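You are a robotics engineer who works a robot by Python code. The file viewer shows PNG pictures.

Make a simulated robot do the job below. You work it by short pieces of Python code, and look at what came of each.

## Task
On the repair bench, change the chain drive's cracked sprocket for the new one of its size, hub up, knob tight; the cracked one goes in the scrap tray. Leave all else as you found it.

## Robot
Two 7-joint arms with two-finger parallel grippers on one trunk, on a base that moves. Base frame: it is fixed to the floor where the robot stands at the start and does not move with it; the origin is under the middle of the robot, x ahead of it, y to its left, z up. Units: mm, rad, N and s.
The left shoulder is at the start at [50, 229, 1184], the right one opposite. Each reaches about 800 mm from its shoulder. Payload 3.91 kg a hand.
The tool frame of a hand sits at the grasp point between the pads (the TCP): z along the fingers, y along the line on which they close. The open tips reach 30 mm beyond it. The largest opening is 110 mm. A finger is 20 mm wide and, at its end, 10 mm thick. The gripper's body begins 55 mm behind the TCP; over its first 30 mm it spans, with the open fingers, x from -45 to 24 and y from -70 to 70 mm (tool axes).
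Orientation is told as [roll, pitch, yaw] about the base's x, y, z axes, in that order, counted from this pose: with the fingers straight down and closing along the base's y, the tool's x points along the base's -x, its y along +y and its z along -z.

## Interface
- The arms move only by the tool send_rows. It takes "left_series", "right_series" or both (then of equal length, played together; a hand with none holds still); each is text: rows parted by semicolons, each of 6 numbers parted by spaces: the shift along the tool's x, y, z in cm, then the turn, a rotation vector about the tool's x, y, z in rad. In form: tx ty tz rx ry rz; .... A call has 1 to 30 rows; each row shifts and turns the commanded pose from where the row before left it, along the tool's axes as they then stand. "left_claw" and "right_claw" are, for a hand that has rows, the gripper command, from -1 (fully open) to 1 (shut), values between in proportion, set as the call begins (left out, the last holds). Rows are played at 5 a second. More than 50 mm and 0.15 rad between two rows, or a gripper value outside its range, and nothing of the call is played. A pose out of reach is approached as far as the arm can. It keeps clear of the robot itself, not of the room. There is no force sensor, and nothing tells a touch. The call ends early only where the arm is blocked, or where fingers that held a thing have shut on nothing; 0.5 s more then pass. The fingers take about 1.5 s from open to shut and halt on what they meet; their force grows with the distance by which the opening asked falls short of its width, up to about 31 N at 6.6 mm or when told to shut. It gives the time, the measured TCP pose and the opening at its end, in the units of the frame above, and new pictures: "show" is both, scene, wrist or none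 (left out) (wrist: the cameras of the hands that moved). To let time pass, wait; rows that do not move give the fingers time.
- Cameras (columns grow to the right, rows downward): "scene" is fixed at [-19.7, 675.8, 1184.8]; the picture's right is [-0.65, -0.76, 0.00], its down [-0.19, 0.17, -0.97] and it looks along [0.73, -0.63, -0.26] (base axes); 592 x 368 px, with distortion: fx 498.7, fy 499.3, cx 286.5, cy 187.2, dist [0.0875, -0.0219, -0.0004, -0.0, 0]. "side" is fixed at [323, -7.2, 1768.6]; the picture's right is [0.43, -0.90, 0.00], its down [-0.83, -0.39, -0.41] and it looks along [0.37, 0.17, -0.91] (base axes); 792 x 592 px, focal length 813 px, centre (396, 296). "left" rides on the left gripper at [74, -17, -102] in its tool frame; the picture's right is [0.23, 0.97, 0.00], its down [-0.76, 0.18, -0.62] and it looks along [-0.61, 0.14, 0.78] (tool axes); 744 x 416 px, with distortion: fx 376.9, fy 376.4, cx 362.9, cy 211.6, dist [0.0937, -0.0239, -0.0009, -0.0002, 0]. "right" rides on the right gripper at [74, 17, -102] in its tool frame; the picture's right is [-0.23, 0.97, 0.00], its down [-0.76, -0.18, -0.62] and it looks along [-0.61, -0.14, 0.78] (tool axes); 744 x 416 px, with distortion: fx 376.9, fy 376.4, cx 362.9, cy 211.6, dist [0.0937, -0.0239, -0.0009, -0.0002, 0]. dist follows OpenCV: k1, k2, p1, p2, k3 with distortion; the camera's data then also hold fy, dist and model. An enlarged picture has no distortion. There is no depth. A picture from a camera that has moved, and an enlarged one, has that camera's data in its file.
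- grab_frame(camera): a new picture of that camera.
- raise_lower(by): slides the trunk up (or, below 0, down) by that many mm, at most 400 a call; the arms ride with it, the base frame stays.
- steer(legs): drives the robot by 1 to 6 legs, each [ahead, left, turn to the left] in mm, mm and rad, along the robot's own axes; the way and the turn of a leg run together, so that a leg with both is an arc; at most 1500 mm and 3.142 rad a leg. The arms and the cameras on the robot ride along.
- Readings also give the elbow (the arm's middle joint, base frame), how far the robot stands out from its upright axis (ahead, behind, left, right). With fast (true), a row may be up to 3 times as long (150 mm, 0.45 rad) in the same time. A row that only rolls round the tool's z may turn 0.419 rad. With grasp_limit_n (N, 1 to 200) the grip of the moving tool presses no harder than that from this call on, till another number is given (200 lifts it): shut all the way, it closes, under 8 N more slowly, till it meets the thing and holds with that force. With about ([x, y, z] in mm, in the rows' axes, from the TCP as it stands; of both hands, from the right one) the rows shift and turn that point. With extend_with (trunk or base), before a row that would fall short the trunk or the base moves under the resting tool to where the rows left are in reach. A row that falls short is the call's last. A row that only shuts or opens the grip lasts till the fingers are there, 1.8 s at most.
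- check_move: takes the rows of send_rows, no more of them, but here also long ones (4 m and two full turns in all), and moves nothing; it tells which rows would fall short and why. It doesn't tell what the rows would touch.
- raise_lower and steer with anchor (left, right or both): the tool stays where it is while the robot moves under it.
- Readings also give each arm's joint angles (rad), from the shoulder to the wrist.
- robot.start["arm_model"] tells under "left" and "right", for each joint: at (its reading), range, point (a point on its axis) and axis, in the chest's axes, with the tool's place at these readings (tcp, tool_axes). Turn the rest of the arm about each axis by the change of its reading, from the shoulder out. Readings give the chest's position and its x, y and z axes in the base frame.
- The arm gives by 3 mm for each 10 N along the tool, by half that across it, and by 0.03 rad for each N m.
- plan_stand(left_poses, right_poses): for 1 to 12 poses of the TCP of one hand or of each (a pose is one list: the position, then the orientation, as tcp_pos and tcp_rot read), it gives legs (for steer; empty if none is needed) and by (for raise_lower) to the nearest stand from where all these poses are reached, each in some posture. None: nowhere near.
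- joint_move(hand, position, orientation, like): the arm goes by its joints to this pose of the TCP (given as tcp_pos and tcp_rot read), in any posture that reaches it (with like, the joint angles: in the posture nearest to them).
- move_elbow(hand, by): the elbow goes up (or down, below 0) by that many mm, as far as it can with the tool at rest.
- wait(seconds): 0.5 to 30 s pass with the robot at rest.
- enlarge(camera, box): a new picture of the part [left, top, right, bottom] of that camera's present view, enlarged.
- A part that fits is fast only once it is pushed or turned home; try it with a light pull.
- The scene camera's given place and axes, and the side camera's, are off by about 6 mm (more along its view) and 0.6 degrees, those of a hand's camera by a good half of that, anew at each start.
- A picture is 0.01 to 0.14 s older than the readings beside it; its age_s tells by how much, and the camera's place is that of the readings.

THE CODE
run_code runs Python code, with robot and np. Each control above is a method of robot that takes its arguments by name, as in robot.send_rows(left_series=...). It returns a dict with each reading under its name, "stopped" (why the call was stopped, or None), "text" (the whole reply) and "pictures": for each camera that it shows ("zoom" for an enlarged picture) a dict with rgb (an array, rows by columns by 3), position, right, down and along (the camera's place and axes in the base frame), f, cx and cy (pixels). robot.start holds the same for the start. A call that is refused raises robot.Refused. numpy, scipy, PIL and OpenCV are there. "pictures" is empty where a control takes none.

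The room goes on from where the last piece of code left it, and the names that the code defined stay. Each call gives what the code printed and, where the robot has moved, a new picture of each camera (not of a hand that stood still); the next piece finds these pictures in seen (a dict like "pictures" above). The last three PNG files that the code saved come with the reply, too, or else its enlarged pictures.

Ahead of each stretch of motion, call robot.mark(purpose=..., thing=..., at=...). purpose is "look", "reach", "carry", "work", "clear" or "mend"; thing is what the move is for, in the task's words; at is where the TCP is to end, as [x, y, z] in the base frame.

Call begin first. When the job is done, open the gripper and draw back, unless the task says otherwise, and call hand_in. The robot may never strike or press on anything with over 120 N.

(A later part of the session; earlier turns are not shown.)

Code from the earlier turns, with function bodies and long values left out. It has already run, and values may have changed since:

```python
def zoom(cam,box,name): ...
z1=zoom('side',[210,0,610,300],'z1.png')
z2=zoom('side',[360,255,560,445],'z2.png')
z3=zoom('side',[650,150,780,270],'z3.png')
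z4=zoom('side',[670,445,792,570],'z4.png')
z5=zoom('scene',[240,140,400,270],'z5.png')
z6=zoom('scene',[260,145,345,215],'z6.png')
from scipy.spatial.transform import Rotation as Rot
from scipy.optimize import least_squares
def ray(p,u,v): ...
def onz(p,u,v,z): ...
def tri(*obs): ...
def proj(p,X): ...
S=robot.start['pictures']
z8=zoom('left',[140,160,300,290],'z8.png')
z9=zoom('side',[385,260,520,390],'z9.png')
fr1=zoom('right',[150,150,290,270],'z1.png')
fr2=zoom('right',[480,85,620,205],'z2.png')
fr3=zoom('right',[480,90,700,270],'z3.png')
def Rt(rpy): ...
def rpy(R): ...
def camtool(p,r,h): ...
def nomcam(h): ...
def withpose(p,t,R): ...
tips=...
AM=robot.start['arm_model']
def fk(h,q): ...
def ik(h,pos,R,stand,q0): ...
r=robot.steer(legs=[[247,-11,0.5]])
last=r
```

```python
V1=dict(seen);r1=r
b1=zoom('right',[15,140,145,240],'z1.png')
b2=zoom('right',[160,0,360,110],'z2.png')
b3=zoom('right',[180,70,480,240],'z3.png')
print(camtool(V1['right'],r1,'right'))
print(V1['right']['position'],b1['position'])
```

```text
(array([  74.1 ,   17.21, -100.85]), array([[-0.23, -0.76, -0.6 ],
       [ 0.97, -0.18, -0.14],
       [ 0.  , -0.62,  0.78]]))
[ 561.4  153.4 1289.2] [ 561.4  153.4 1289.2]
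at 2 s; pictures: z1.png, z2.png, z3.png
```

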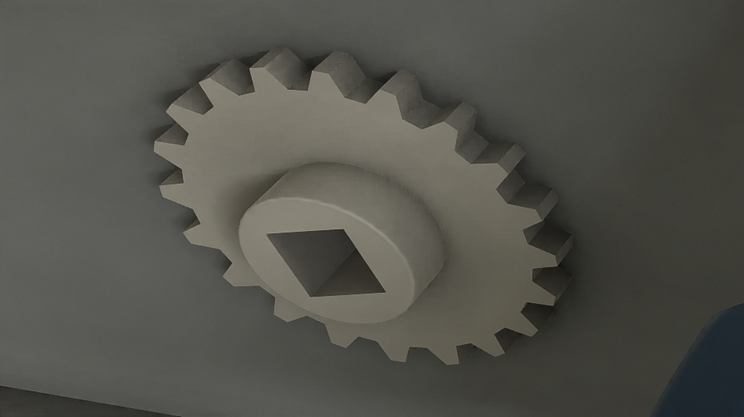

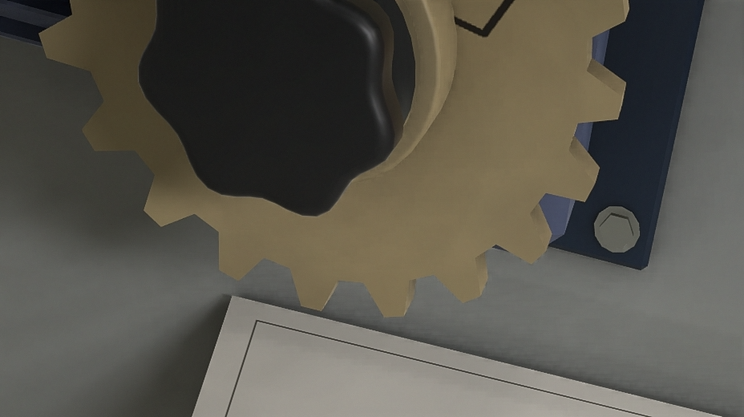

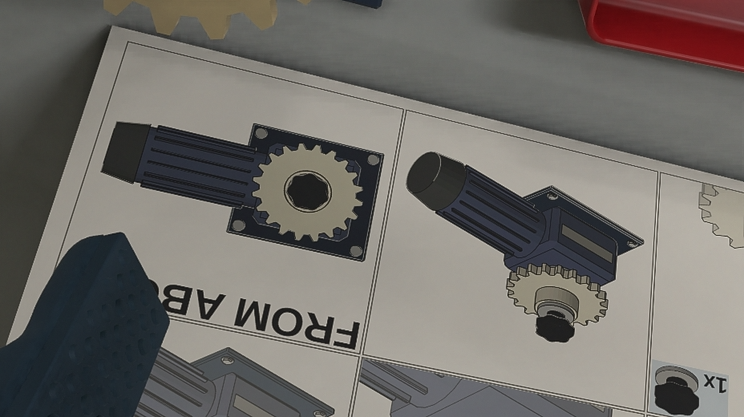

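```python
POSE={}  # key -> (hand, tcp pos, tool R)
def addpose(key,r,h,pic=None):
    t=np.array(r[h+'_tcp_pos'],float);R=Rt(r[h+'_tcp_rot'])
    if pic is not None:
        tc,Rc=nomcam(h);Rw=np.stack([pic['right'],pic['down'],pic['along']],1)
        R2=Rot.from_matrix(Rw@Rc.T).as_matrix()
        R=Rot.from_matrix(np.stack([R,R2])).mean().as_matrix()
        t2=pic['position']-R@tc
        print(key,t,t2,rpy(R)*1000)
        t=(t+t2)/2
    POSE[key]=(h,t,R)
addpose('R0',robot.start,'right',S['right']);addpose('L0',robot.start,'left',S['left']);addpose('R1',r1,'right',V1['right'])
OBS=[]
def ob(name,*l):
    for key,p,u,v in l: OBS.append((name,key,p,u,v))
ob('bFL',('side',z9,46,534),('L0',z8,495,93),('R0',fr2,489,103),('scene',z5,229,328))
ob('bFR',('side',z2,449,522),('R0',fr2,113,182),('scene',z5,374,279))
ob('bBL',('L0',z8,481,295),('R1',b2,618,231),('scene',z5,107,278))
ob('signi',('side',z9,660,130),('R1',b2,257,320))
ob('signo',('side',z9,686,164),('R1',b2,231,295),('R0',fr3,174,322))
ob('c11',('side',z9,257,266),('L0',z8,338,348),('R1',b2,485,34),('scene',z6,234,234))
ob('c12',('side',z9,221,289),('L0',z8,351,336),('scene',z6,240,241))
ob('c13',('side',z9,183,283),('L0',z8,377,335),('scene',z6,224,247))
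def match(n,k1,p1,l1,k2,p2,l2,z):
    for i,a in enumerate(l1):
        A=onz(p1,*a,z)-np.mean([onz(p1,*b,z) for b in l1],0)
        B=np.array([onz(p2,*b,z) for b in l2]);B-=B.mean(0)
        j=np.argmin(np.linalg.norm(B-A,axis=1));ob(n+str(i),(k1,p1,*a),(k2,p2,*l2[j]))
match('new','side',z3,[(359,207),(462,215),(469,303),(365,294)],'R1',b1,[(266,234),(344,229),(386,292),(310,297)],875)
match('sm','side',z4,[(544,200),(654,257),(616,359),(505,301)],'R0',fr1,[(466,190),(528,182),(549,232),(487,239)],875)
ob('signm',('side',z1,399,490),('R1',b3,404,110))
ob('signn',('side',z1,447,309),('R1',b3,362,354))
ob('signp',('side',z1,210,412),('R1',b3,660,171))
TOBS=[] # tool-fixed points: (pose key, cam key, pic,u,v, sx, y)
for (p,u,v),(sx,y) in zip(tips['right'],[(1,-55),(-1,-55),(1,55),(-1,55)]): TOBS.append(('R0','R0',p,u,v,sx,y))
for (p,u,v),(sx,y) in zip(tips['left'],[(1,-55),(-1,-55),(1,55),(-1,55)]): TOBS.append(('L0','L0',p,u,v,sx,y))
CAL={k:np.zeros(6) for k in('side','scene','left','right')};DP={}
def toolpose(key,dp=None):
    h,t,R=POSE[key];d=(DP if dp is None else dp).get(key,np.zeros(6))
    return t+d[:3],Rot.from_rotvec(d[3:]).as_matrix()@R
def mount(h,cal=None):
    c=(cal or CAL)[h];tc,Rc=nomcam(h)
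    return tc+Rc@c[:3],Rc@Rot.from_rotvec(c[3:]).as_matrix()
def campose(key,cal=None,dp=None):
    cal=cal or CAL
    if key in('side','scene'):
        p=S[key];R=np.stack([p['right'],p['down'],p['along']],1);c=cal[key]
        return p['position']+R@c[:3],R@Rot.from_rotvec(c[3:]).as_matrix()
    t,R=toolpose(key,dp);tc,Rc=mount(POSE[key][0],cal)
    return t+R@tc,R@Rc
def cp(key,p): return withpose(p,*campose(key))
PT={}
def BA(verbose=True):
    names=sorted({o[0] for o in OBS});keys=list(POSE);cams=list(CAL)
    X0=[tri(*[(cp(k,p),u,v) for n,k,p,u,v in OBS if n==nm])[0] for nm in names]
    x0=np.r_[np.concatenate([CAL[c] for c in cams]),np.concatenate([DP.get(k,np.zeros(6)) for k in keys]),np.ravel(X0),10,30,0]
    def un(x):
        cal={c:x[6*i:6*i+6] for i,c in enumerate(cams)};o=24
        dp={k:x[o+6*i:o+6*i+6] for i,k in enumerate(keys)};o+=6*len(keys)
        return cal,dp,{n:x[o+3*i:o+3*i+3] for i,n in enumerate(names)},x[-3:]
    def f(x):
        cal,dp,P,g=un(x);C={k:campose(k,cal,dp) for k in keys+['side','scene']};res=[]
        for n,k,p,u,v in OBS: res+=list((proj(withpose(p,*C[k]),P[n])[0]-[u,v])/1.0)
        for pk,k,p,u,v,sx,y in TOBS:
            t,R=toolpose(pk,dp);res+=list((proj(withpose(p,*C[k]),t+R@[sx*g[0],y+np.sign(y)*g[2],g[1]])[0]-[u,v])/2.0)
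        for c in cams:
            s=[5,5,10,.008,.008,.008] if c in('side','scene') else [3,3,6,.005,.005,.005]
            res+=list(cal[c]/s)
        for k in keys: res+=list(dp[k]/[.5,.5,.5,.001,.001,.001])
        res+=[(g[0]-10)/.4,(g[1]-30)/.4,g[2]/.2]
        return np.array(res)
    s=least_squares(f,x0,x_scale='jac',loss='soft_l1',f_scale=2)
    cal,dp,P,g=un(s.x);CAL.update(cal);DP.update(dp);PT.update(P)
    cov=np.linalg.inv(s.jac.T@s.jac);sc_,_,sP,_=un(np.sqrt(np.diag(cov)))
    print('cost',s.cost,'g',g)
    for c in cams: print(c,cal[c][:3],cal[c][3:]*1000,'+-',sc_[c][:3],sc_[c][3:]*1000)
    if verbose:
        for n in names: print(n,P[n],sP[n])
        for k in keys: print(k,dp[k][:3],dp[k][3:]*1000)
    for i,o in enumerate(OBS+TOBS):
        e=s.fun[2*i:2*i+2]
        if np.abs(e).max()>1.8: print('  big',o[0],o[1],o[3],o[4],e)
BA()
c1=zoom('scene',[220,0,320,90],'z1.png')
c2=zoom('side',[260,110,470,240],'z2.png')
```

```text
R0 [ 409.7  -78.6 1188.2] [ 408.02  -79.1  1188.44] [-0.97 -0.26 -0.07]
L0 [ 349.1  230.4 1169.9] [ 349.3   230.02 1170.55] [0.31 0.81 1.26]
R1 [ 635.   173.4 1188.5] [ 634.61  173.38 1187.17] [ -0.54   0.49 493.06]
cost 13.552386421633678 g [ 9.71 29.94  0.04]
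side [ 1.54 -3.21  7.49] [-4.37 -5.88 -0.49] +- [3.06 2.56 1.98] [3.13 3.76 2.02]
scene [-5.24 -1.6   2.9 ] [ 3.88 -3.46  0.12] +- [3.99 3.98 4.37] [4.63 4.57 4.53]
left [-2.73 -3.33  6.77] [3.36 0.13 1.85] +- [0.45 0.51 0.67] [2.92 2.53 1.85]
right [-0.93 -2.46 -2.35] [-4.23 -2.11 -1.7 ] +- [0.51 0.58 0.71] [3.22 2.86 1.72]
bBL [702.11 147.64 858.06] [1.61 0.94 2.12]
bFL [584.29 146.5  858.9 ] [1.23 0.85 1.88]
bFR [585.38  18.5  859.06] [1.3  0.97 1.95]
c11 [636.62 113.78 958.64] [1.08 0.71 1.56]
c12 [627.64 118.84 959.22] [1.13 0.74 1.56]
c13 [625.34 127.68 959.02] [1.12 0.74 1.55]
new0 [ 973.42 -123.41  880.52] [2.46 1.57 2.26]
new1 [ 982.18 -147.71  880.61] [2.5  1.63 2.29]
new2 [ 958.48 -156.59  879.99] [2.41 1.61 2.21]
new3 [ 949.72 -132.2   880.15] [2.37 1.55 2.18]
signi [755.96  47.35 860.17] [1.78 1.08 2.19]
signm [756.67 180.28 856.71] [3.47 1.29 6.92]
signn [822.17 181.52 970.2 ] [3.02 1.08 3.75]
signo [752.93  37.75 853.55] [1.72 1.12 1.96]
signp [742.17 305.12 884.92] [14.95 12.02 32.18]
sm0 [ 634.   -264.05  880.91] [1.77 1.82 2.7 ]
sm1 [ 632.31 -290.1   880.37] [1.8  1.93 2.75]
sm2 [ 606.87 -288.41  880.1 ] [1.76 1.95 2.82]
sm3 [ 608.48 -262.5   880.53] [1.73 1.83 2.77]
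R0 [ 0.06 -0.09  0.09] [-0.05 -0.18 -0.55]
L0 [-0.05 -0.06 -0.15] [ 0.07  0.14 -0.05]
R1 [-0.09  0.12  0.04] [ 0.06 -0.04  0.4 ]
  big R0 R0 238 235 [-0.27 -2.04]
at 2 s; pictures: z1.png, z2.png
```

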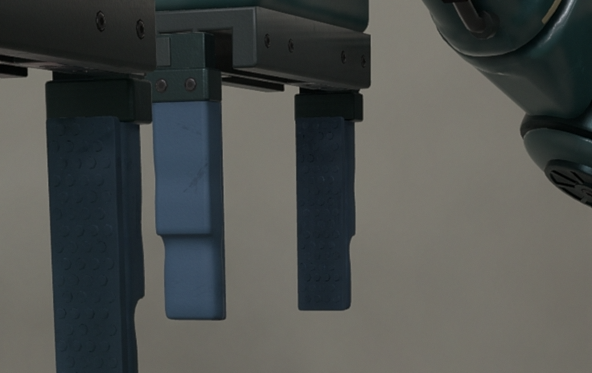

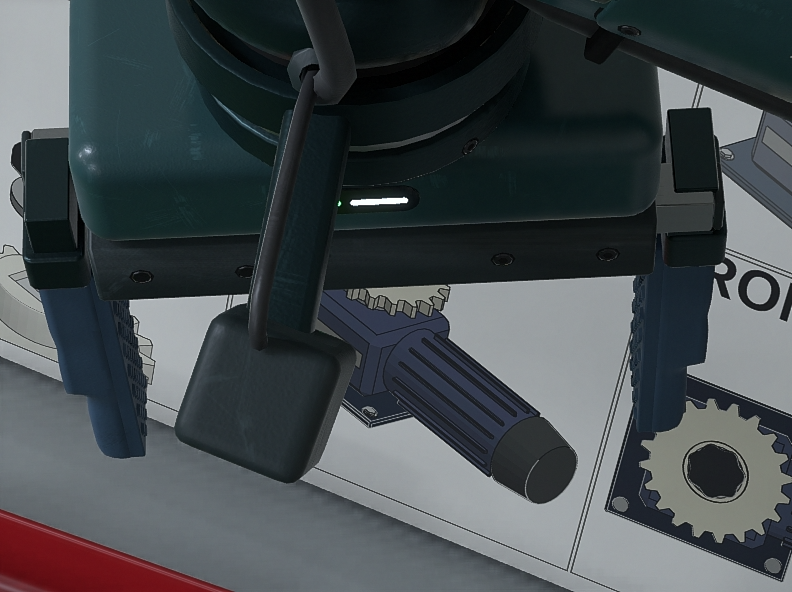

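```python
OBS[:]=[o for o in OBS if o[0]!='signp']
TOBS+= [('R1','side',c2,146,458,1,55),('R1','side',c2,637,432,1,-55),('R1','scene',c1,297,309,-1,-55)]
BA(False)
def circ(P):
    P=np.array(P)[:,:2];A=np.c_[2*P,np.ones(len(P))];s=np.linalg.lstsq(A,(P**2).sum(1),rcond=None)[0]
    r=np.sqrt(s[2]+s[0]**2+s[1]**2);return s[:2],r,np.std(np.linalg.norm(P-s[:2],axis=1))
t9=[(412,59),(490,78),(558,118),(611,176),(643,245),(650,321),(630,394),(586,459),(523,509),(446,538),(363,540),(283,518),(215,472),(163,412),(134,339),(131,264),(152,194),(197,133),(259,88),(334,63)]
zt=np.mean([PT[k][2] for k in('c11','c12','c13')]);print(zt)
c,rr,e=circ([onz(cp('side',z9),u,v,zt) for u,v in t9]);print('old teeth',c,rr,e)
t2=[(43,46),(89,141),(152,218),(229,276),(313,309),(394,317),(471,300),(538,259),(593,197),(620,120)]
print('old teeth R1',circ([onz(cp('R1',b2),u,v,zt) for u,v in t2[:7]]))
AX=c.copy()
def onplane(p,u,v,P0,n):
    o,d=ray(p,u,v);return o+d*((np.array(P0)-o)@n)/(d@n)
def sideview(p,u,v,ax=None):
    ax=AX if ax is None else ax
    n=np.r_[ax-p['position'][:2],0];n/=np.linalg.norm(n)
    X=onplane(p,u,v,[*ax,0],n);return np.array([(X[:2]-ax)@[n[1],-n[0]],X[2]])
for n,l in dict(knobtop=[(222,72),(355,73)],knobbot=[(223,103),(355,104)],neck=[(255,130),(318,130)],fltop=[(223,146),(351,146)],hubtop=[(211,162),(363,162)],hubbot=[(213,218),(361,218)],collar=[(224,315),(350,315)],disc=[(110,220),(464,220),(112,254),(463,256)]).items():
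    print(n,[sideview(cp('scene',z6),*a) for a in l])
lob=[(399,115),(482,147),(505,224),(456,292),(362,300),(298,234),(317,151)]
for z in (1008,1010,1012):
    P=np.array([onz(cp('side',z9),u,v,z) for u,v in lob]);print(z,circ(P),np.degrees(np.arctan2(P[:,1]-AX[1],P[:,0]-AX[0]))%(360/7))
t3=[(372,96),(445,110),(513,143),(569,191),(609,250),(626,314),(619,377),(590,432),(540,475),(473,499),(400,503),(323,487),(256,451),(198,399),(163,339),(148,275),(158,213),(188,160),(238,121),(301,98)]
zn=np.mean([PT['new%d'%i] for i in range(4)],0);print(zn)
for dz in(16,18,20): print(dz,circ([onz(cp('side',z3),u,v,zn[2]-dz) for u,v in t3]))
```

```text
cost 15.64665300441996 g [ 9.75 29.94  0.19]
side [ 0.89 -3.67  8.34] [-5.17 -5.43  0.42] +- [2.48 2.28 1.81] [3.06 3.4  1.88]
scene [-4.7  -1.98  1.86] [ 4.95 -3.25  4.04] +- [3.94 4.   3.77] [4.51 4.53 3.63]
left [-2.63 -3.38  6.32] [ 2.59 -0.51  1.78] +- [0.44 0.48 0.66] [2.63 2.49 1.81]
right [-0.98 -2.26 -2.81] [-3.31 -1.98 -0.97] +- [0.5  0.53 0.7 ] [2.8  2.77 1.64]
  big R0 R0 238 235 [-0.31 -2.18]
960.4504116731772
old teeth [642.73  82.97] 60.574983010716345 0.24099536964517007
old teeth R1 (array([642.73,  83.11]), np.float64(60.617184524172046), np.float64(0.048935601296475076))
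knobtop [array([ -22.36, 1010.27]), array([  22.68, 1009.96])]
knobbot [array([-22.06, 999.54]), array([ 22.78, 999.25])]
neck [array([-11.18, 990.16]), array([ 10.27, 990.19])]
fltop [array([-22.11, 984.55]), array([ 21.55, 984.63])]
hubtop [array([-26.24, 978.93]), array([ 25.69, 979.03])]
hubbot [array([-25.64, 959.16]), array([ 25.19, 959.29])]
collar [array([-21.98, 924.41]), array([ 21.71, 924.57])]
disc [array([-61.13, 958.36]), array([ 60.48, 958.68]), array([-60.61, 946.23]), array([ 60.38, 945.88])]
1008 (array([643.36,  83.49]), np.float64(23.290199938357123), np.float64(0.3373094251915275)) [25.15 27.51 31.1  30.49 26.97 24.99 24.93]
1010 (array([642.53,  83.26]), np.float64(23.228462197237253), np.float64(0.3364152842214175)) [25.51 26.17 28.93 29.08 27.5  26.91 26.78]
1012 (array([641.7 ,  83.02]), np.float64(23.1667244561421), np.float64(0.3355211432513297)) [25.89 24.75 26.76 27.74 27.99 28.78 28.7 ]
[ 964.49 -139.81  880.88]
16 (array([ 961.66, -139.21]), np.float64(60.250553754949806), np.float64(0.17861634565632448))
18 (array([ 963.07, -139.51]), np.float64(60.38480062523566), np.float64(0.17901432847790494))
20 (array([ 964.48, -139.8 ]), np.float64(60.51904749553335), np.float64(0.17941231129954088))
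at 2 s; pictures: none, as the robot has not moved
```

```python
CMD={'p':toolpose('R1')[0].copy(),'yaw':0.4935}
LOG=[]
def mkrows(way):
    p=CMD['p'].copy();y=CMD['yaw'];rows=[]
    for w in way:
        d=Rt([0,0,y]).T@(np.array(w[:3])-p)/10
        rows.append('%.4f %.4f %.4f 0 0 %.5f'%(*d,-(w[3]-y)));p=np.array(w[:3],float);y=w[3]
    return '; '.join(rows)
def cur(): return np.r_[CMD['p'],CMD['yaw']]
def line(a,b,step=35,rot=0.35,n=None):
    a=np.array(a,float);b=np.array(b,float)
    n=n or max(1,int(np.ceil(max(np.linalg.norm((b-a)[:3])/step,abs(b[3]-a[3])/rot))))
    return [a+(b-a)*(i+1)/n for i in range(n)]
def go(way,claw=None,**k):
    global last
    if claw is not None: k['right_claw']=claw
    r=robot.send_rows(right_series=mkrows(way),**k)
    CMD['p']=np.array(way[-1][:3],float);CMD['yaw']=float(way[-1][3]);last=r
    e=np.array(r['right_tcp_pos'])-CMD['p'];rot=np.array(r['right_tcp_rot']);ey=(rot[2]-CMD['yaw']+np.pi)%(2*np.pi)-np.pi
    LOG.append((cur(),r))
    print('t',r['clock'],'stop',r['stopped'],'cmd',cur(),'err',e,'rp',rot[:2]*1000,'eyaw %.3f'%ey,'open',r['right_opening'],'\n   q',r['right_joint angles'],'elb',r['right_elbow'],'chest',r['chest position'])
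    if r['stopped']: print(r['text'])
    return r
def cl(w): return 1-w/55
YK0=np.radians(-217.0)
way=line(cur(),[642.7,83.0,1065,YK0],rot=0.33)
print(robot.check_move(right_series=mkrows(way+[[642.7,83,1020,YK0]]))['text'])
robot.mark(purpose='reach',thing='knob',at=[642.7,83,1020])
try:
    r=go(way,cl(66))
except robot.Refused as e:
    print(e)
```

```text
every row is in reach
row 1 steps farther than a row can; nothing moved
at 2 s; pictures: scene, side
```

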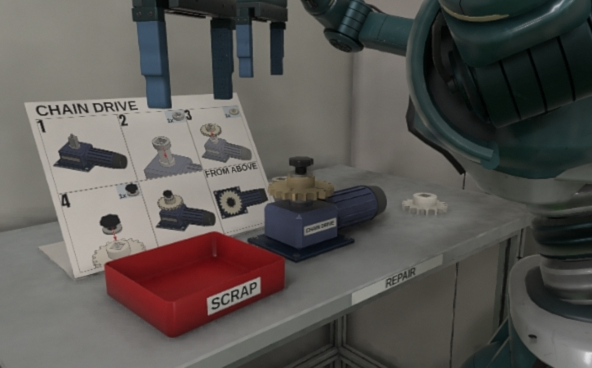

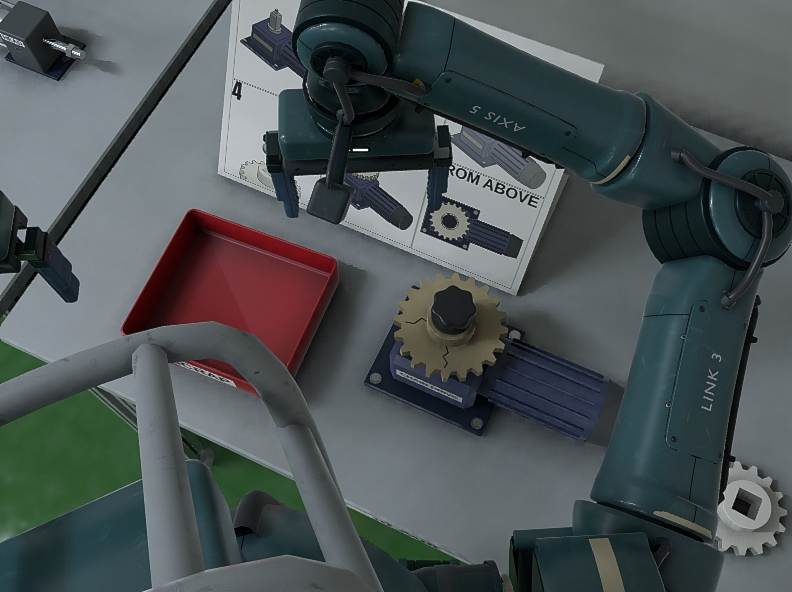

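```python
def line(a,b,step=35,rot=0.148,n=None):
    a=np.array(a,float);b=np.array(b,float)
    n=n or max(1,int(np.ceil(max(np.linalg.norm((b-a)[:3])/step,abs(b[3]-a[3])/rot))))
    return [a+(b-a)*(i+1)/n for i in range(n)]
way=line(cur(),[642.7,83.0,1060,YK0]);print(len(way))
r2=go(way,cl(66),show='wrist')
addpose('R2',r2,'right',r2['pictures']['right'])
d1=zoom('right',[230,10,550,240],'z1.png')
d2=zoom('scene',[240,110,360,215],'z2.png')
```

```text
29
t 8.4 stop None cmd [ 642.7    83.   1060.     -3.79] err [0.2 0.3 0.9] rp [-1. -1.] eyaw -0.006 open 66.4 
   q [2.161, 0.766, -2.018, 2.112, -1.218, 1.353, 2.358] elb [665.7, -213.6, 1307.8] chest [237.2, 48.7, 1185.5]
R2 [ 642.9   83.3 1060.9] [ 641.92   83.15 1061.11] [  -0.83    0.08 2490.1 ]
at 8 s; pictures: scene, right, side, z1.png, z2.png
```

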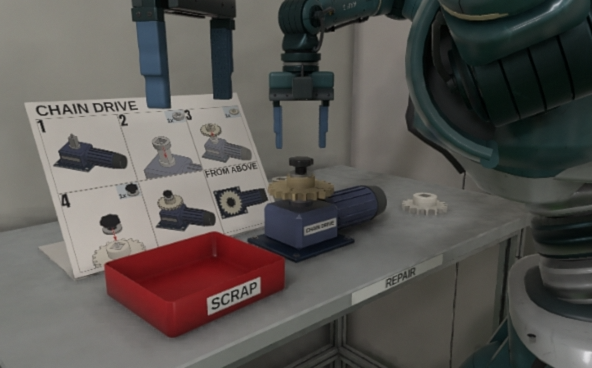

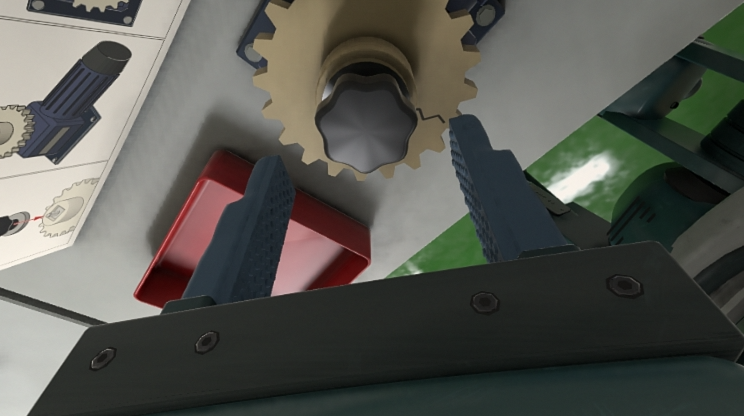

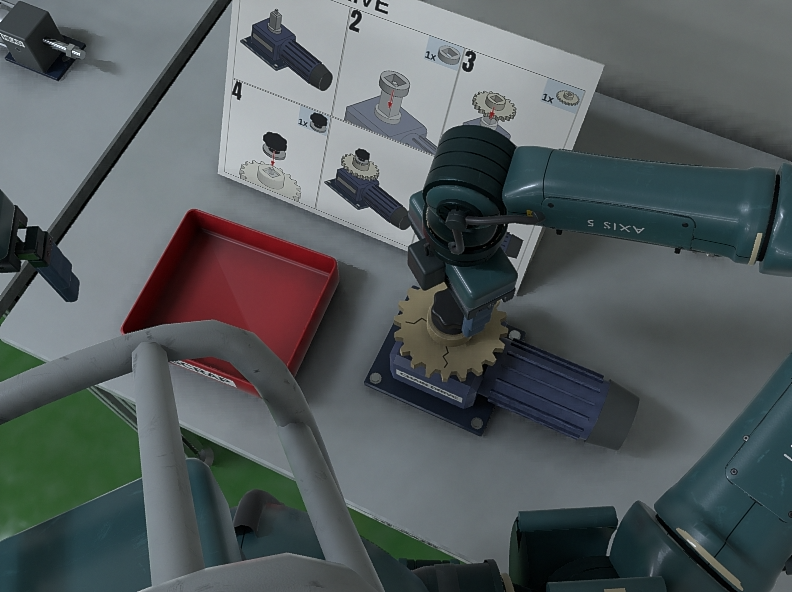

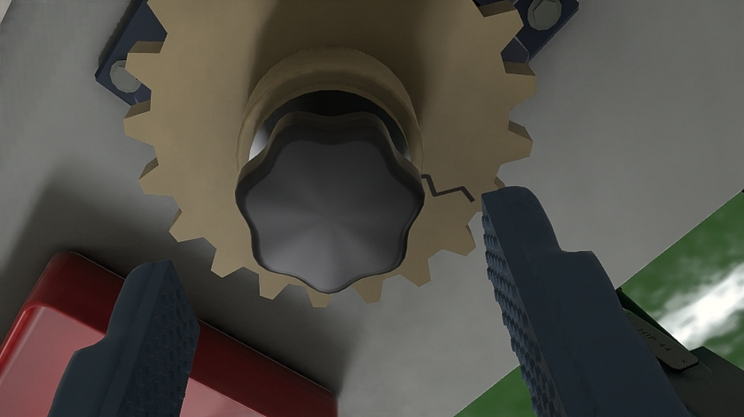

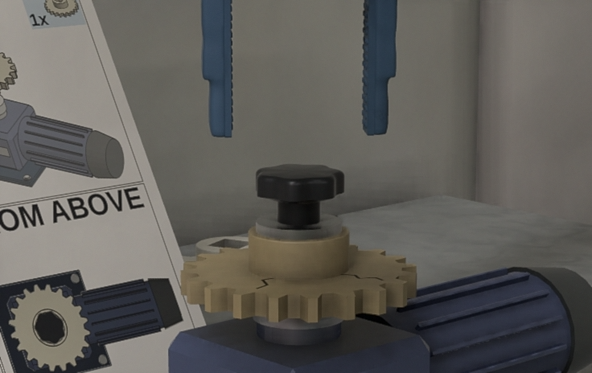

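```python
for i,(u,v) in enumerate(t9): PT['T%02d'%i]=onz(cp('side',z9),u,v,zt)
used=set()
def addteeth(key,p,l):
    for u,v in l:
        X=onz(cp(key,p),u,v,zt);i=int(np.argmin([np.linalg.norm(X-PT['T%02d'%i]) for i in range(20)]))
        if i not in used: used.add(i);ob('T%02d'%i,('side',z9,*t9[i]))
        ob('T%02d'%i,(key,p,u,v))
addteeth('R1',b2,t2[:7])
td=[(127,62),(125,128),(141,187),(174,237),(216,274),(266,297),(319,306),(372,302),(422,283),(467,251),(530,149),(535,84)]
print(circ([onz(cp('R2',d1),u,v,zt) for u,v in td]))
addteeth('R2',d1,td)
ob('c21',('side',z9,376,422),('R2',d1,427,177))
ob('c22',('side',z9,353,439),('R2',d1,435,194))
ob('c23',('side',z9,373,470),('R2',d1,465,189))
ob('bFR',('R2',d1,543,15))
TOBS+=[('R2','R2',d1,173,261,1,-33.1),('R2','R2',d1,482,194,1,33.1)]
BA(False)
def teethfit():
    P=np.array([PT['T%02d'%i] for i in sorted(used)]);print(circ(P),P[:,2].mean(),P[:,2].std())
    return circ(P)[0],P[:,2].mean()
AX,zt=teethfit();print(toolpose('R2')[0],rpy(toolpose('R2')[1])*1000)
print([sideview(cp('scene',d2),*a) for a in [(232,136),(363,134),(248,234),(349,234),(300,170)]])
print(proj(cp('scene',d2),[toolpose('R2')[0]+toolpose('R2')[1]@[x,y,30] for x in(-10,10) for y in(-33.1,33.1)]))
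```

```text
(array([644.06,  81.99]), np.float64(60.140155438673226), np.float64(0.23180447494548448))
cost 25.98424638262052 g [ 9.73 29.94  0.18]
side [ 2.01 -2.67  7.65] [-3.89 -6.37  1.1 ] +- [1.84 1.98 1.7 ] [2.45 2.26 1.74]
scene [-4.45 -2.07  1.35] [ 4.48 -3.68  5.3 ] +- [3.92 3.97 3.49] [4.44 4.44 3.08]
left [-2.65 -3.39  6.37] [ 2.56 -0.45  2.04] +- [0.39 0.45 0.63] [2.38 2.18 1.79]
right [-1.12 -2.24 -2.66] [-3.24 -1.47 -0.73] +- [0.34 0.41 0.67] [1.96 1.81 1.52]
  big bBL scene 107 278 [1.9  0.04]
  big R0 R0 238 235 [ 0.05 -2.4 ]
(array([643.48,  82.84]), np.float64(60.68729656742063), np.float64(0.2156552168819503)) 958.9817284619065 0.5296160812947468
[ 642.3    83.71 1061.05] [  -0.71    0.12 2490.27]
[array([ -33.87, 1028.38]), array([  32.3 , 1029.33]), array([-26.08, 977.47]), array([ 25.66, 977.5 ]), array([   0.54, 1010.86])]
[[234.61 135.68]
 [366.95 133.69]
 [232.72 128.79]
 [362.25 126.88]]
at 8 s; pictures: none, as the robot has not moved
```

```python
KX,KY=643.8,82.4
YK0=np.radians(-242.7)
KB=[252,140,350,201]
k0=robot.enlarge(camera='scene',box=KB)['pictures']['zoom']
r=go(line(cur(),[KX,KY,1019,YK0]))
r3=go([cur()],1.0,show='wrist')
addpose('R3',r3,'right',r3['pictures']['right'])
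e1=zoom('right',[230,60,550,290],'z1.png')
k1=zoom('scene',KB,'z2.png')
```

```text
t 9.5 stop None cmd [ 643.8    82.4  1019.     -4.24] err [-0.9  0.7  0.7] rp [0. 2.] eyaw -0.002 open 66.4 
   q [2.129, 0.742, -2.124, 2.129, -1.297, 1.239, 2.82] elb [667.9, -202.2, 1301.6] chest [237.3, 48.7, 1185.2]
t 10.7 stop None cmd [ 643.8    82.4  1019.     -4.24] err [-1.1  0.7  0.7] rp [1. 2.] eyaw -0.005 open 42.4 
   q [2.128, 0.74, -2.122, 2.128, -1.295, 1.241, 2.82] elb [671.7, -202.2, 1302.0] chest [237.0, 48.4, 1185.2]
R3 [ 642.7   83.1 1019.7] [ 643.28   82.95 1018.79] [   1.04    2.55 2043.31]
at 11 s; pictures: scene, right, side, z1.png, z2.png
```

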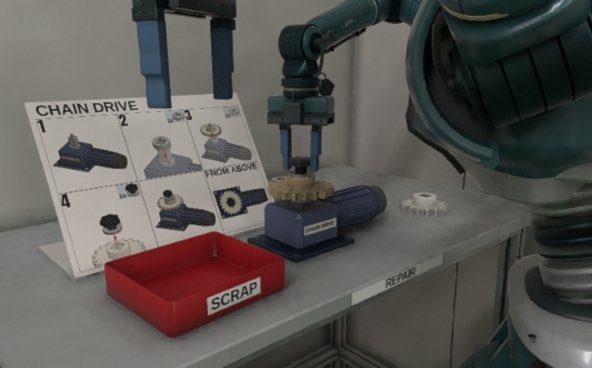

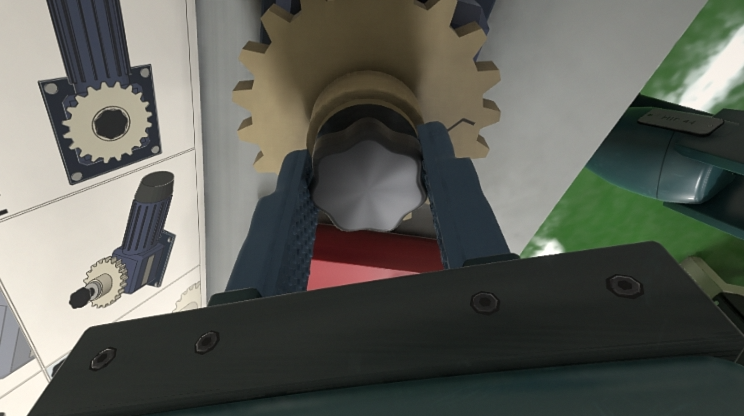

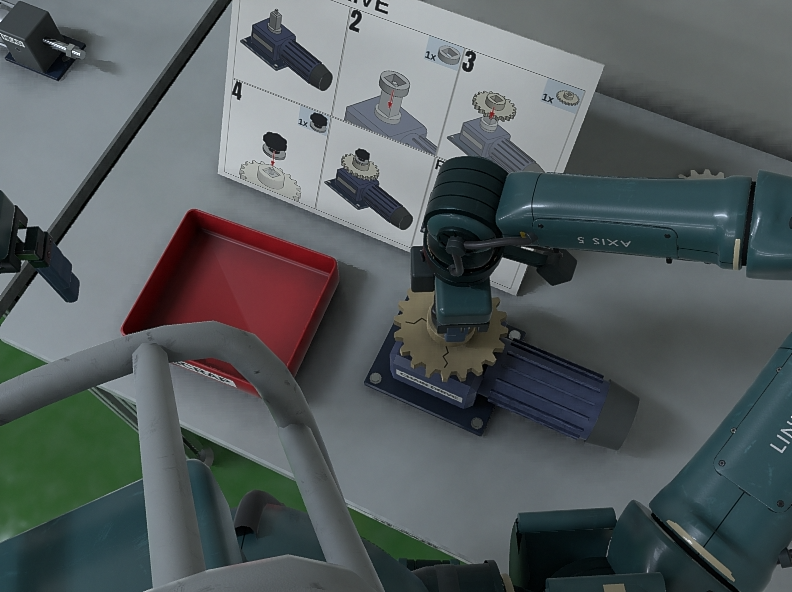

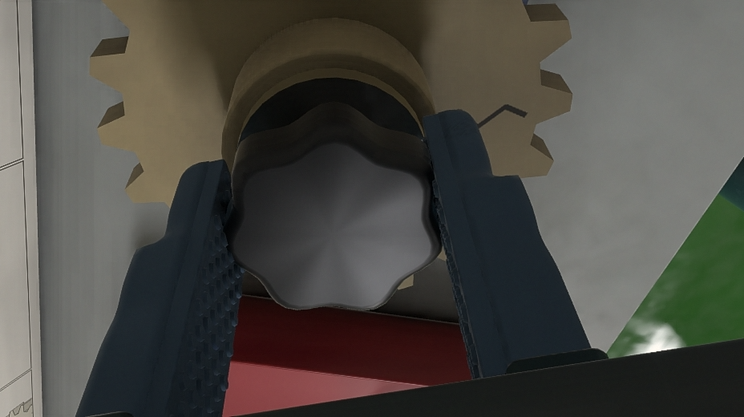

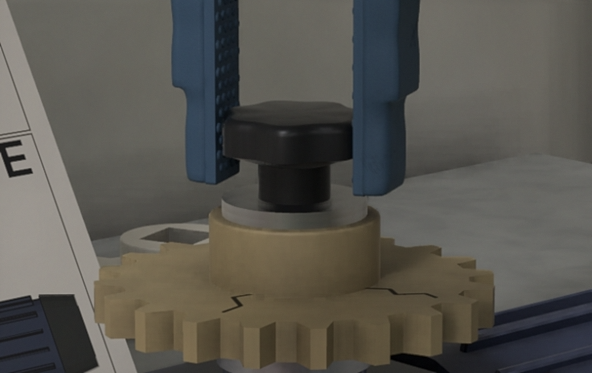

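```python
robot.mark(purpose='work',thing='knob',at=[KX,KY,1021])
r=go(line(cur(),[KX,KY,1019.2,YK0+0.5],n=4),show='wrist')
e2=zoom('right',[230,60,550,290],'z1.png')
k2=zoom('scene',KB,'z2.png')
```

```text
t 11.9 stop None cmd [ 643.8    82.4  1019.2    -3.74] err [-1.   0.9  0.6] rp [2. 2.] eyaw -0.002 open 42.4 
   q [2.1, 0.754, -2.086, 2.129, -1.311, 1.267, 2.327] elb [668.5, -203.3, 1295.1] chest [237.8, 47.6, 1183.1]
at 12 s; pictures: scene, right, side, z1.png, z2.png
```

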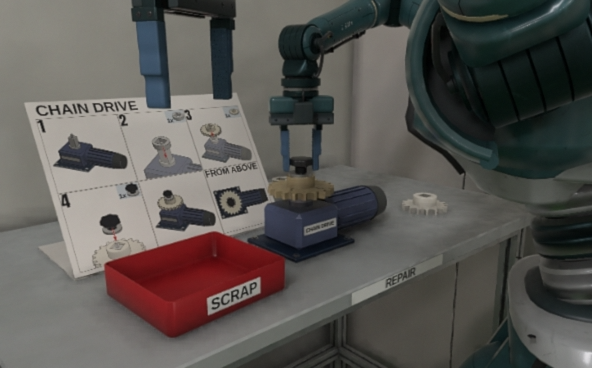

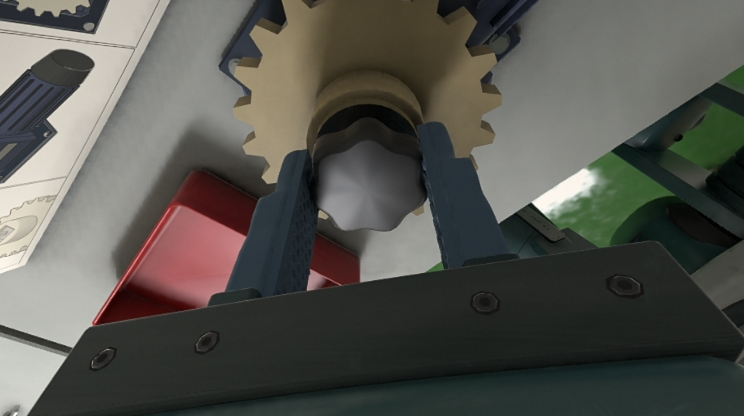

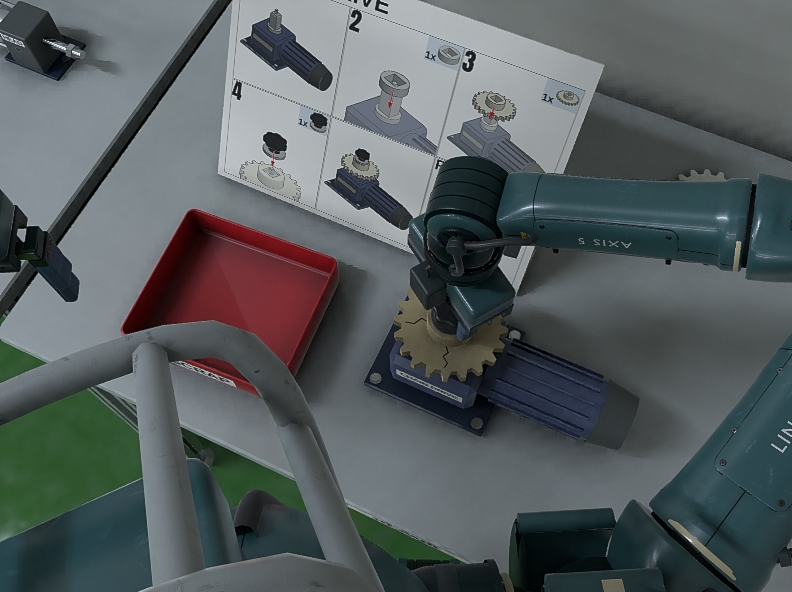

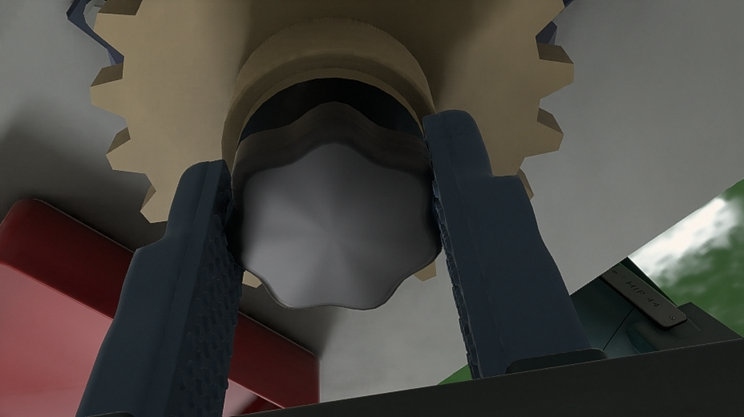

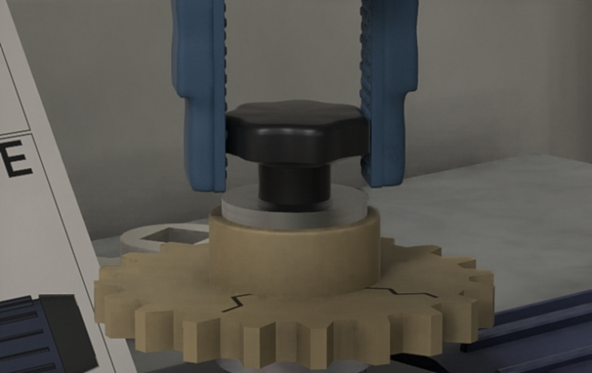

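```python
from scipy import ndimage as ndi
def neckrow(p,cols=(285,305),rows=(165,222)):
    g=p['rgb'].astype(float).mean(2)[:,cols[0]:cols[1]].mean(1);d=ndi.gaussian_filter1d(g,1.2,order=1)
    i=rows[0]+np.argmax(d[rows[0]:rows[1]]);return i+0.5*(d[i-1]-d[i+1])/(d[i-1]-2*d[i]+d[i+1])
mmpx=(sideview(cp('scene',k0),295,200)[1]-sideview(cp('scene',k0),295,210)[1])/10
print(mmpx,[neckrow(k) for k in(k0,k1,k2)])
ST=2*np.pi*6/7
try:
    r=go(line(cur(),[KX,KY,1021.5,YK0+ST],rot=0.36),show='wrist')
except robot.Refused as e:
    print(e)
    w=line(cur(),[KX,KY,1019.2,YK0+2.3],rot=0.36)
    w+=[[KX,KY,1020.5,YK0+2.445]];w+=line(w[-1],[KX,KY,1020.5,YK0+ST-0.145],rot=0.36)+[[KX,KY,1021.5,YK0+ST]]
    r=go(w,show='wrist')
r4=r;addpose('R4',r,'right',r['pictures']['right'])
e3=zoom('right',[230,60,550,290],'z1.png')
k3=zoom('scene',KB,'z2.png');print((neckrow(k0)-neckrow(k3))*mmpx)
```

```text
0.3096706533140491 [np.float64(212.36516535558422), np.float64(212.35977204912066), np.float64(212.0669706817842)]
t 15.1 stop None cmd [ 643.8    82.4  1021.5     1.15] err [ 1.2 -0.1 -0.4] rp [3. 3.] eyaw 0.001 open 42.4 
   q [1.843, 0.826, -1.785, 2.129, -1.417, 1.466, -2.522] elb [683.3, -214.5, 1237.7] chest [237.7, 47.7, 1182.9]
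R4 [ 645.    82.3 1021.1] [ 642.27   81.98 1020.71] [   3.13    4.57 1151.61]
1.3189929221724008
at 15 s; pictures: scene, right, side, z1.png, z2.png
```

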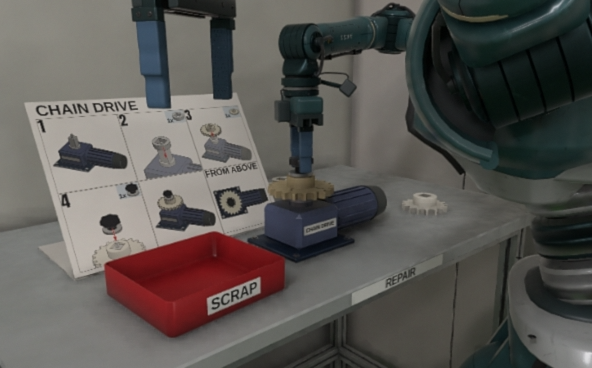

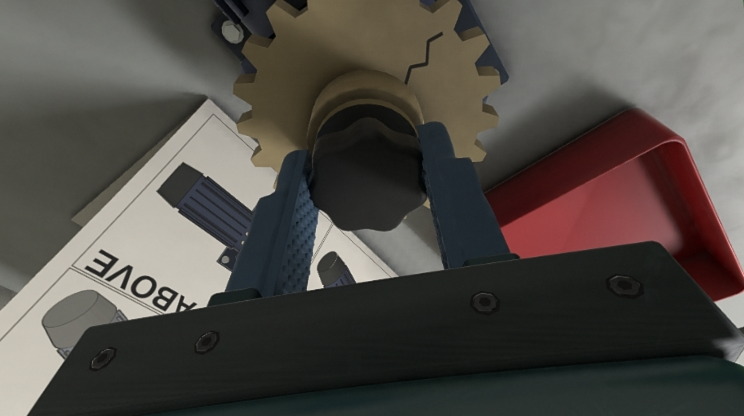

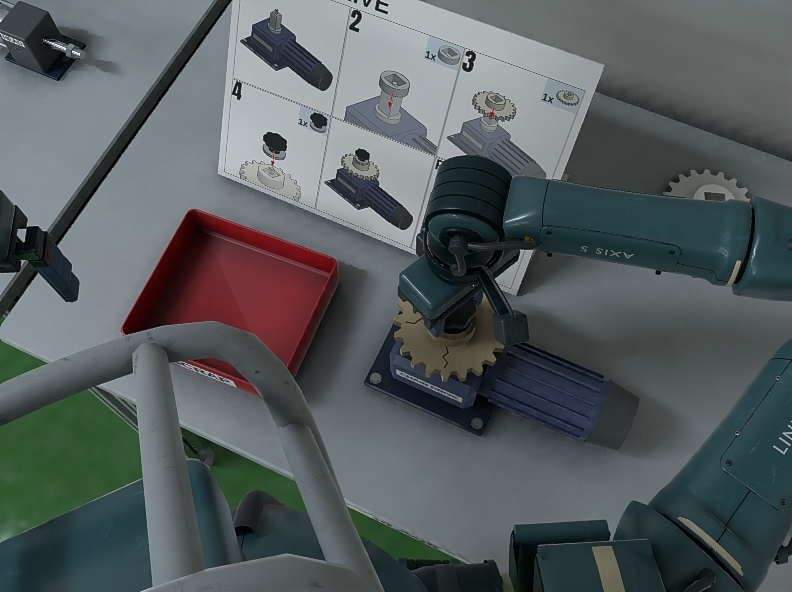

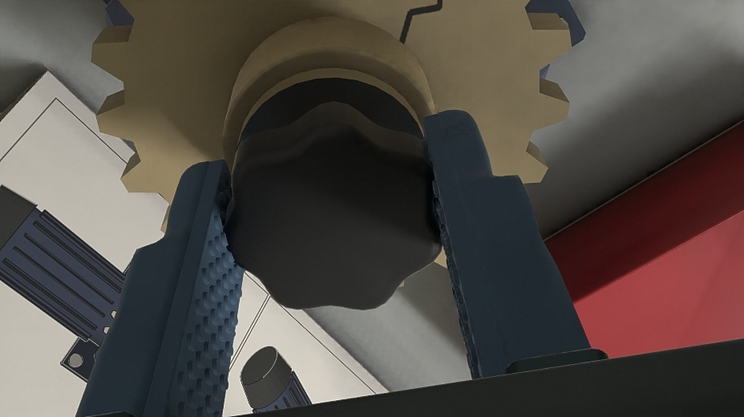

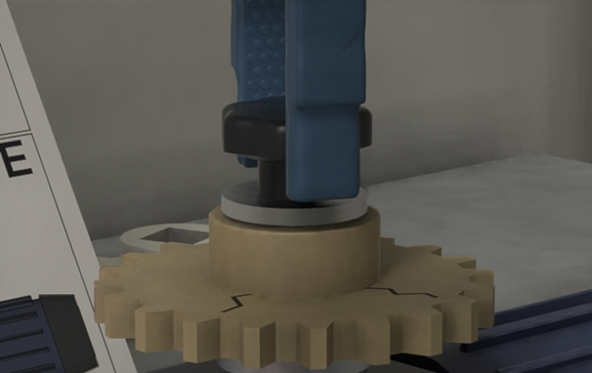

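```python
def edgerow(p,cols,rows,sign):
    g=p['rgb'].astype(float).mean(2)[:,cols[0]:cols[1]].mean(1);d=sign*ndi.gaussian_filter1d(g,1.0,order=1)
    i=rows[0]+np.argmax(d[rows[0]:rows[1]]);return i+0.5*(d[i-1]-d[i+1])/(d[i-1]-2*d[i]+d[i+1])
def rise(p): return (edgerow(k0,(268,282),(180,218),1)-edgerow(p,(268,282),(170,218),1))*mmpx
print(rise(k2),rise(k3))
def stroke(z0,up=2.7):
    go([[KX,KY,z0,CMD['yaw']]],cl(56))
    go(line(cur(),[KX,KY,z0,YK0],rot=0.415))
    go([cur()],1.0)
    return go(line(cur(),[KX,KY,z0+up,YK0+ST],rot=0.39),show='wrist')
r=stroke(1020.2)
e4=zoom('right',[230,60,550,290],'z1.png')
k4=zoom('scene',KB,'z2.png');print(rise(k4),[edgerow(k,(285,305),(200,228),-1) for k in(k3,k4)])
```

```text
0.12261879159076675 1.325683090512841
t 16.4 stop None cmd [ 643.8    82.4  1020.2     1.15] err [ 0.4 -1.2  2.5] rp [3. 3.] eyaw 0.003 open 56.4 
   q [1.861, 0.822, -1.803, 2.129, -1.408, 1.456, -2.524] elb [683.4, -213.3, 1245.4] chest [237.8, 47.6, 1183.2]
t 19.5 stop None cmd [ 643.8    82.4  1020.2    -4.24] err [ 0.3 -0.7  2.3] rp [-4.  1.] eyaw -0.003 open 56.4 
   q [2.128, 0.744, -2.115, 2.133, -1.297, 1.244, 2.826] elb [671.5, -201.1, 1305.0] chest [238.0, 49.1, 1185.0]
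t 20.5 stop None cmd [ 643.8    82.4  1020.2    -4.24] err [ 0.1 -0.3  1.1] rp [-4.  1.] eyaw -0.003 open 42.4 
   q [2.128, 0.745, -2.114, 2.133, -1.299, 1.244, 2.826] elb [671.5, -201.1, 1305.0] chest [237.9, 49.1, 1185.0]
t 23.8 stop None cmd [ 643.8    82.4  1022.9     1.15] err [0.1 0.2 0.4] rp [-2.  0.] eyaw 0.001 open 42.4 
   q [1.848, 0.824, -1.78, 2.131, -1.417, 1.47, -2.515] elb [682.9, -215.4, 1238.5] chest [238.3, 49.2, 1184.1]
2.6770238796145143 [np.float64(225.20703996056054), np.float64(220.75005231290197)]
at 24 s; pictures: scene, side, z1.png, z2.png
```

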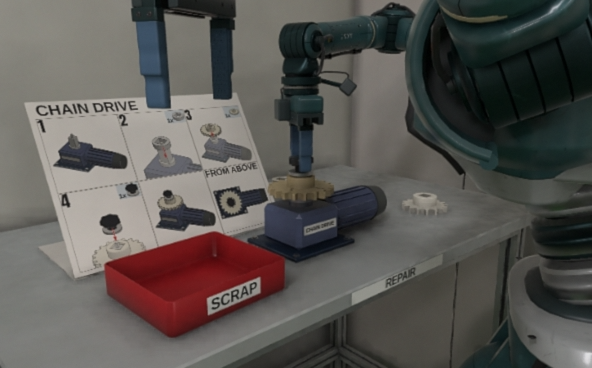

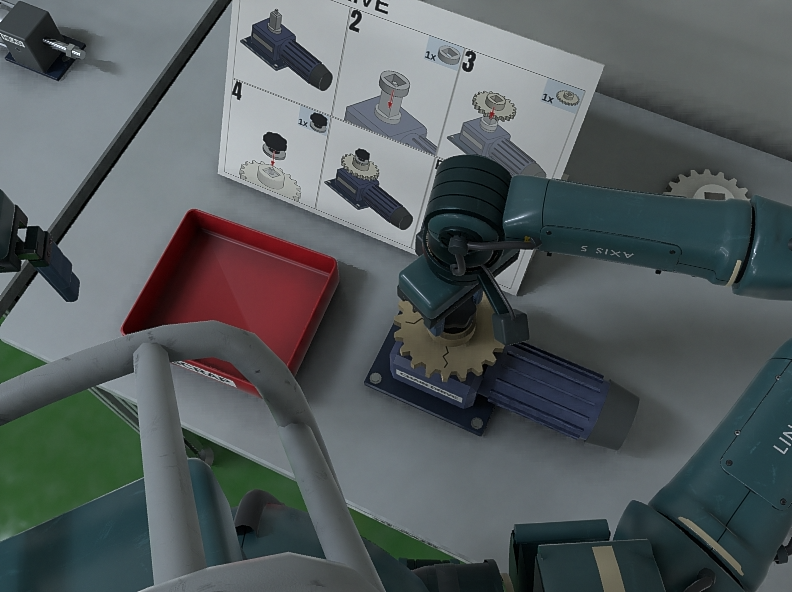

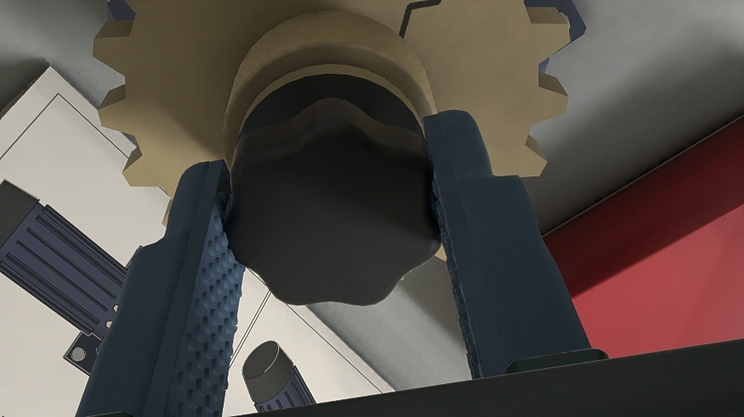

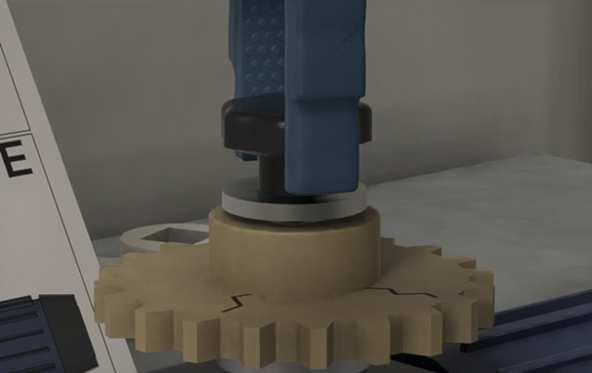

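```python
def rise(p,exp=0):
    c=edgerow(k0,(268,282),(180,218),1);m=int(c-exp/mmpx)
    return (c-edgerow(p,(268,282),(m-14,m+6),1))*mmpx
h=rise(k4,2.7);ns=2;print(h)
for i in range(2):
    r=stroke(1018.5+h,3.8);ns+=1
    k=zoom('scene',KB,'z2.png');h2=rise(k,h+1.33);print('stroke',ns,'rise',h2,h2-h)
    d=h2-h;h=h2
    if abs(d-1.33)>0.3: break
e5=zoom('right',[230,60,550,290],'z1.png')
```

```text
2.6770238796145143
t 24.5 stop None cmd [ 643.8    82.4  1021.18    1.15] err [0.3  0.3  2.22] rp [-4. -1.] eyaw 0.001 open 56.3 
   q [1.847, 0.824, -1.78, 2.131, -1.417, 1.47, -2.515] elb [682.9, -215.4, 1238.5] chest [238.1, 49.1, 1184.1]
t 27.7 stop None cmd [ 643.8    82.4  1021.18   -4.24] err [-1.6  -0.7   2.42] rp [-3. -4.] eyaw -0.008 open 56.3 
   q [2.128, 0.75, -2.112, 2.136, -1.297, 1.246, 2.829] elb [667.3, -207.7, 1299.7] chest [238.9, 49.3, 1184.9]
t 28.7 stop None cmd [ 643.8    82.4  1021.18   -4.24] err [-1.1  -0.2   2.52] rp [-6. -1.] eyaw -0.004 open 42.3 
   q [2.128, 0.749, -2.112, 2.133, -1.299, 1.248, 2.826] elb [671.9, -206.5, 1302.0] chest [238.8, 49.3, 1184.9]
t 32.1 stop None cmd [ 643.8    82.4  1024.98    1.15] err [-1.2   0.9  -0.58] rp [-5.  3.] eyaw 0.001 open 42.3 
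   q [1.854, 0.822, -1.784, 2.131, -1.412, 1.471, -2.52] elb [683.8, -214.9, 1241.5] chest [237.8, 49.9, 1181.9]
stroke 3 rise 4.010595583863701 1.3335717042491866
t 32.8 stop None cmd [ 643.8    82.4  1022.51    1.15] err [1.   0.9  1.69] rp [-3.  2.] eyaw -0.006 open 56.3 
   q [1.854, 0.82, -1.782, 2.124, -1.41, 1.473, -2.515] elb [683.8, -214.9, 1241.5] chest [237.4, 49.9, 1182.0]
t 35.9 stop None cmd [ 643.8    82.4  1022.51   -4.24] err [-1.1   0.2   2.39] rp [1. 3.] eyaw -0.005 open 56.3 
   q [2.122, 0.749, -2.098, 2.129, -1.293, 1.262, 2.826] elb [670.6, -202.6, 1300.6] chest [238.5, 49.3, 1183.5]
t 36.9 stop None cmd [ 643.8    82.4  1022.51   -4.24] err [-1.1   0.    2.49] rp [0. 3.] eyaw -0.005 open 42.6 
   q [2.122, 0.75, -2.098, 2.129, -1.293, 1.262, 2.826] elb [669.9, -203.7, 1300.2] chest [238.4, 49.3, 1183.5]
t 40.1 stop None cmd [ 643.8    82.4  1026.31    1.15] err [ 0.1   0.2  -0.81] rp [-1.  3.] eyaw -0.007 open 42.6 
   q [1.831, 0.827, -1.758, 2.129, -1.417, 1.485, -2.512] elb [686.8, -213.7, 1237.4] chest [238.3, 49.4, 1184.3]
stroke 4 rise 5.316136987307908 1.3055414034442068
at 40 s; pictures: scene, side, z2.png, z1.png
```

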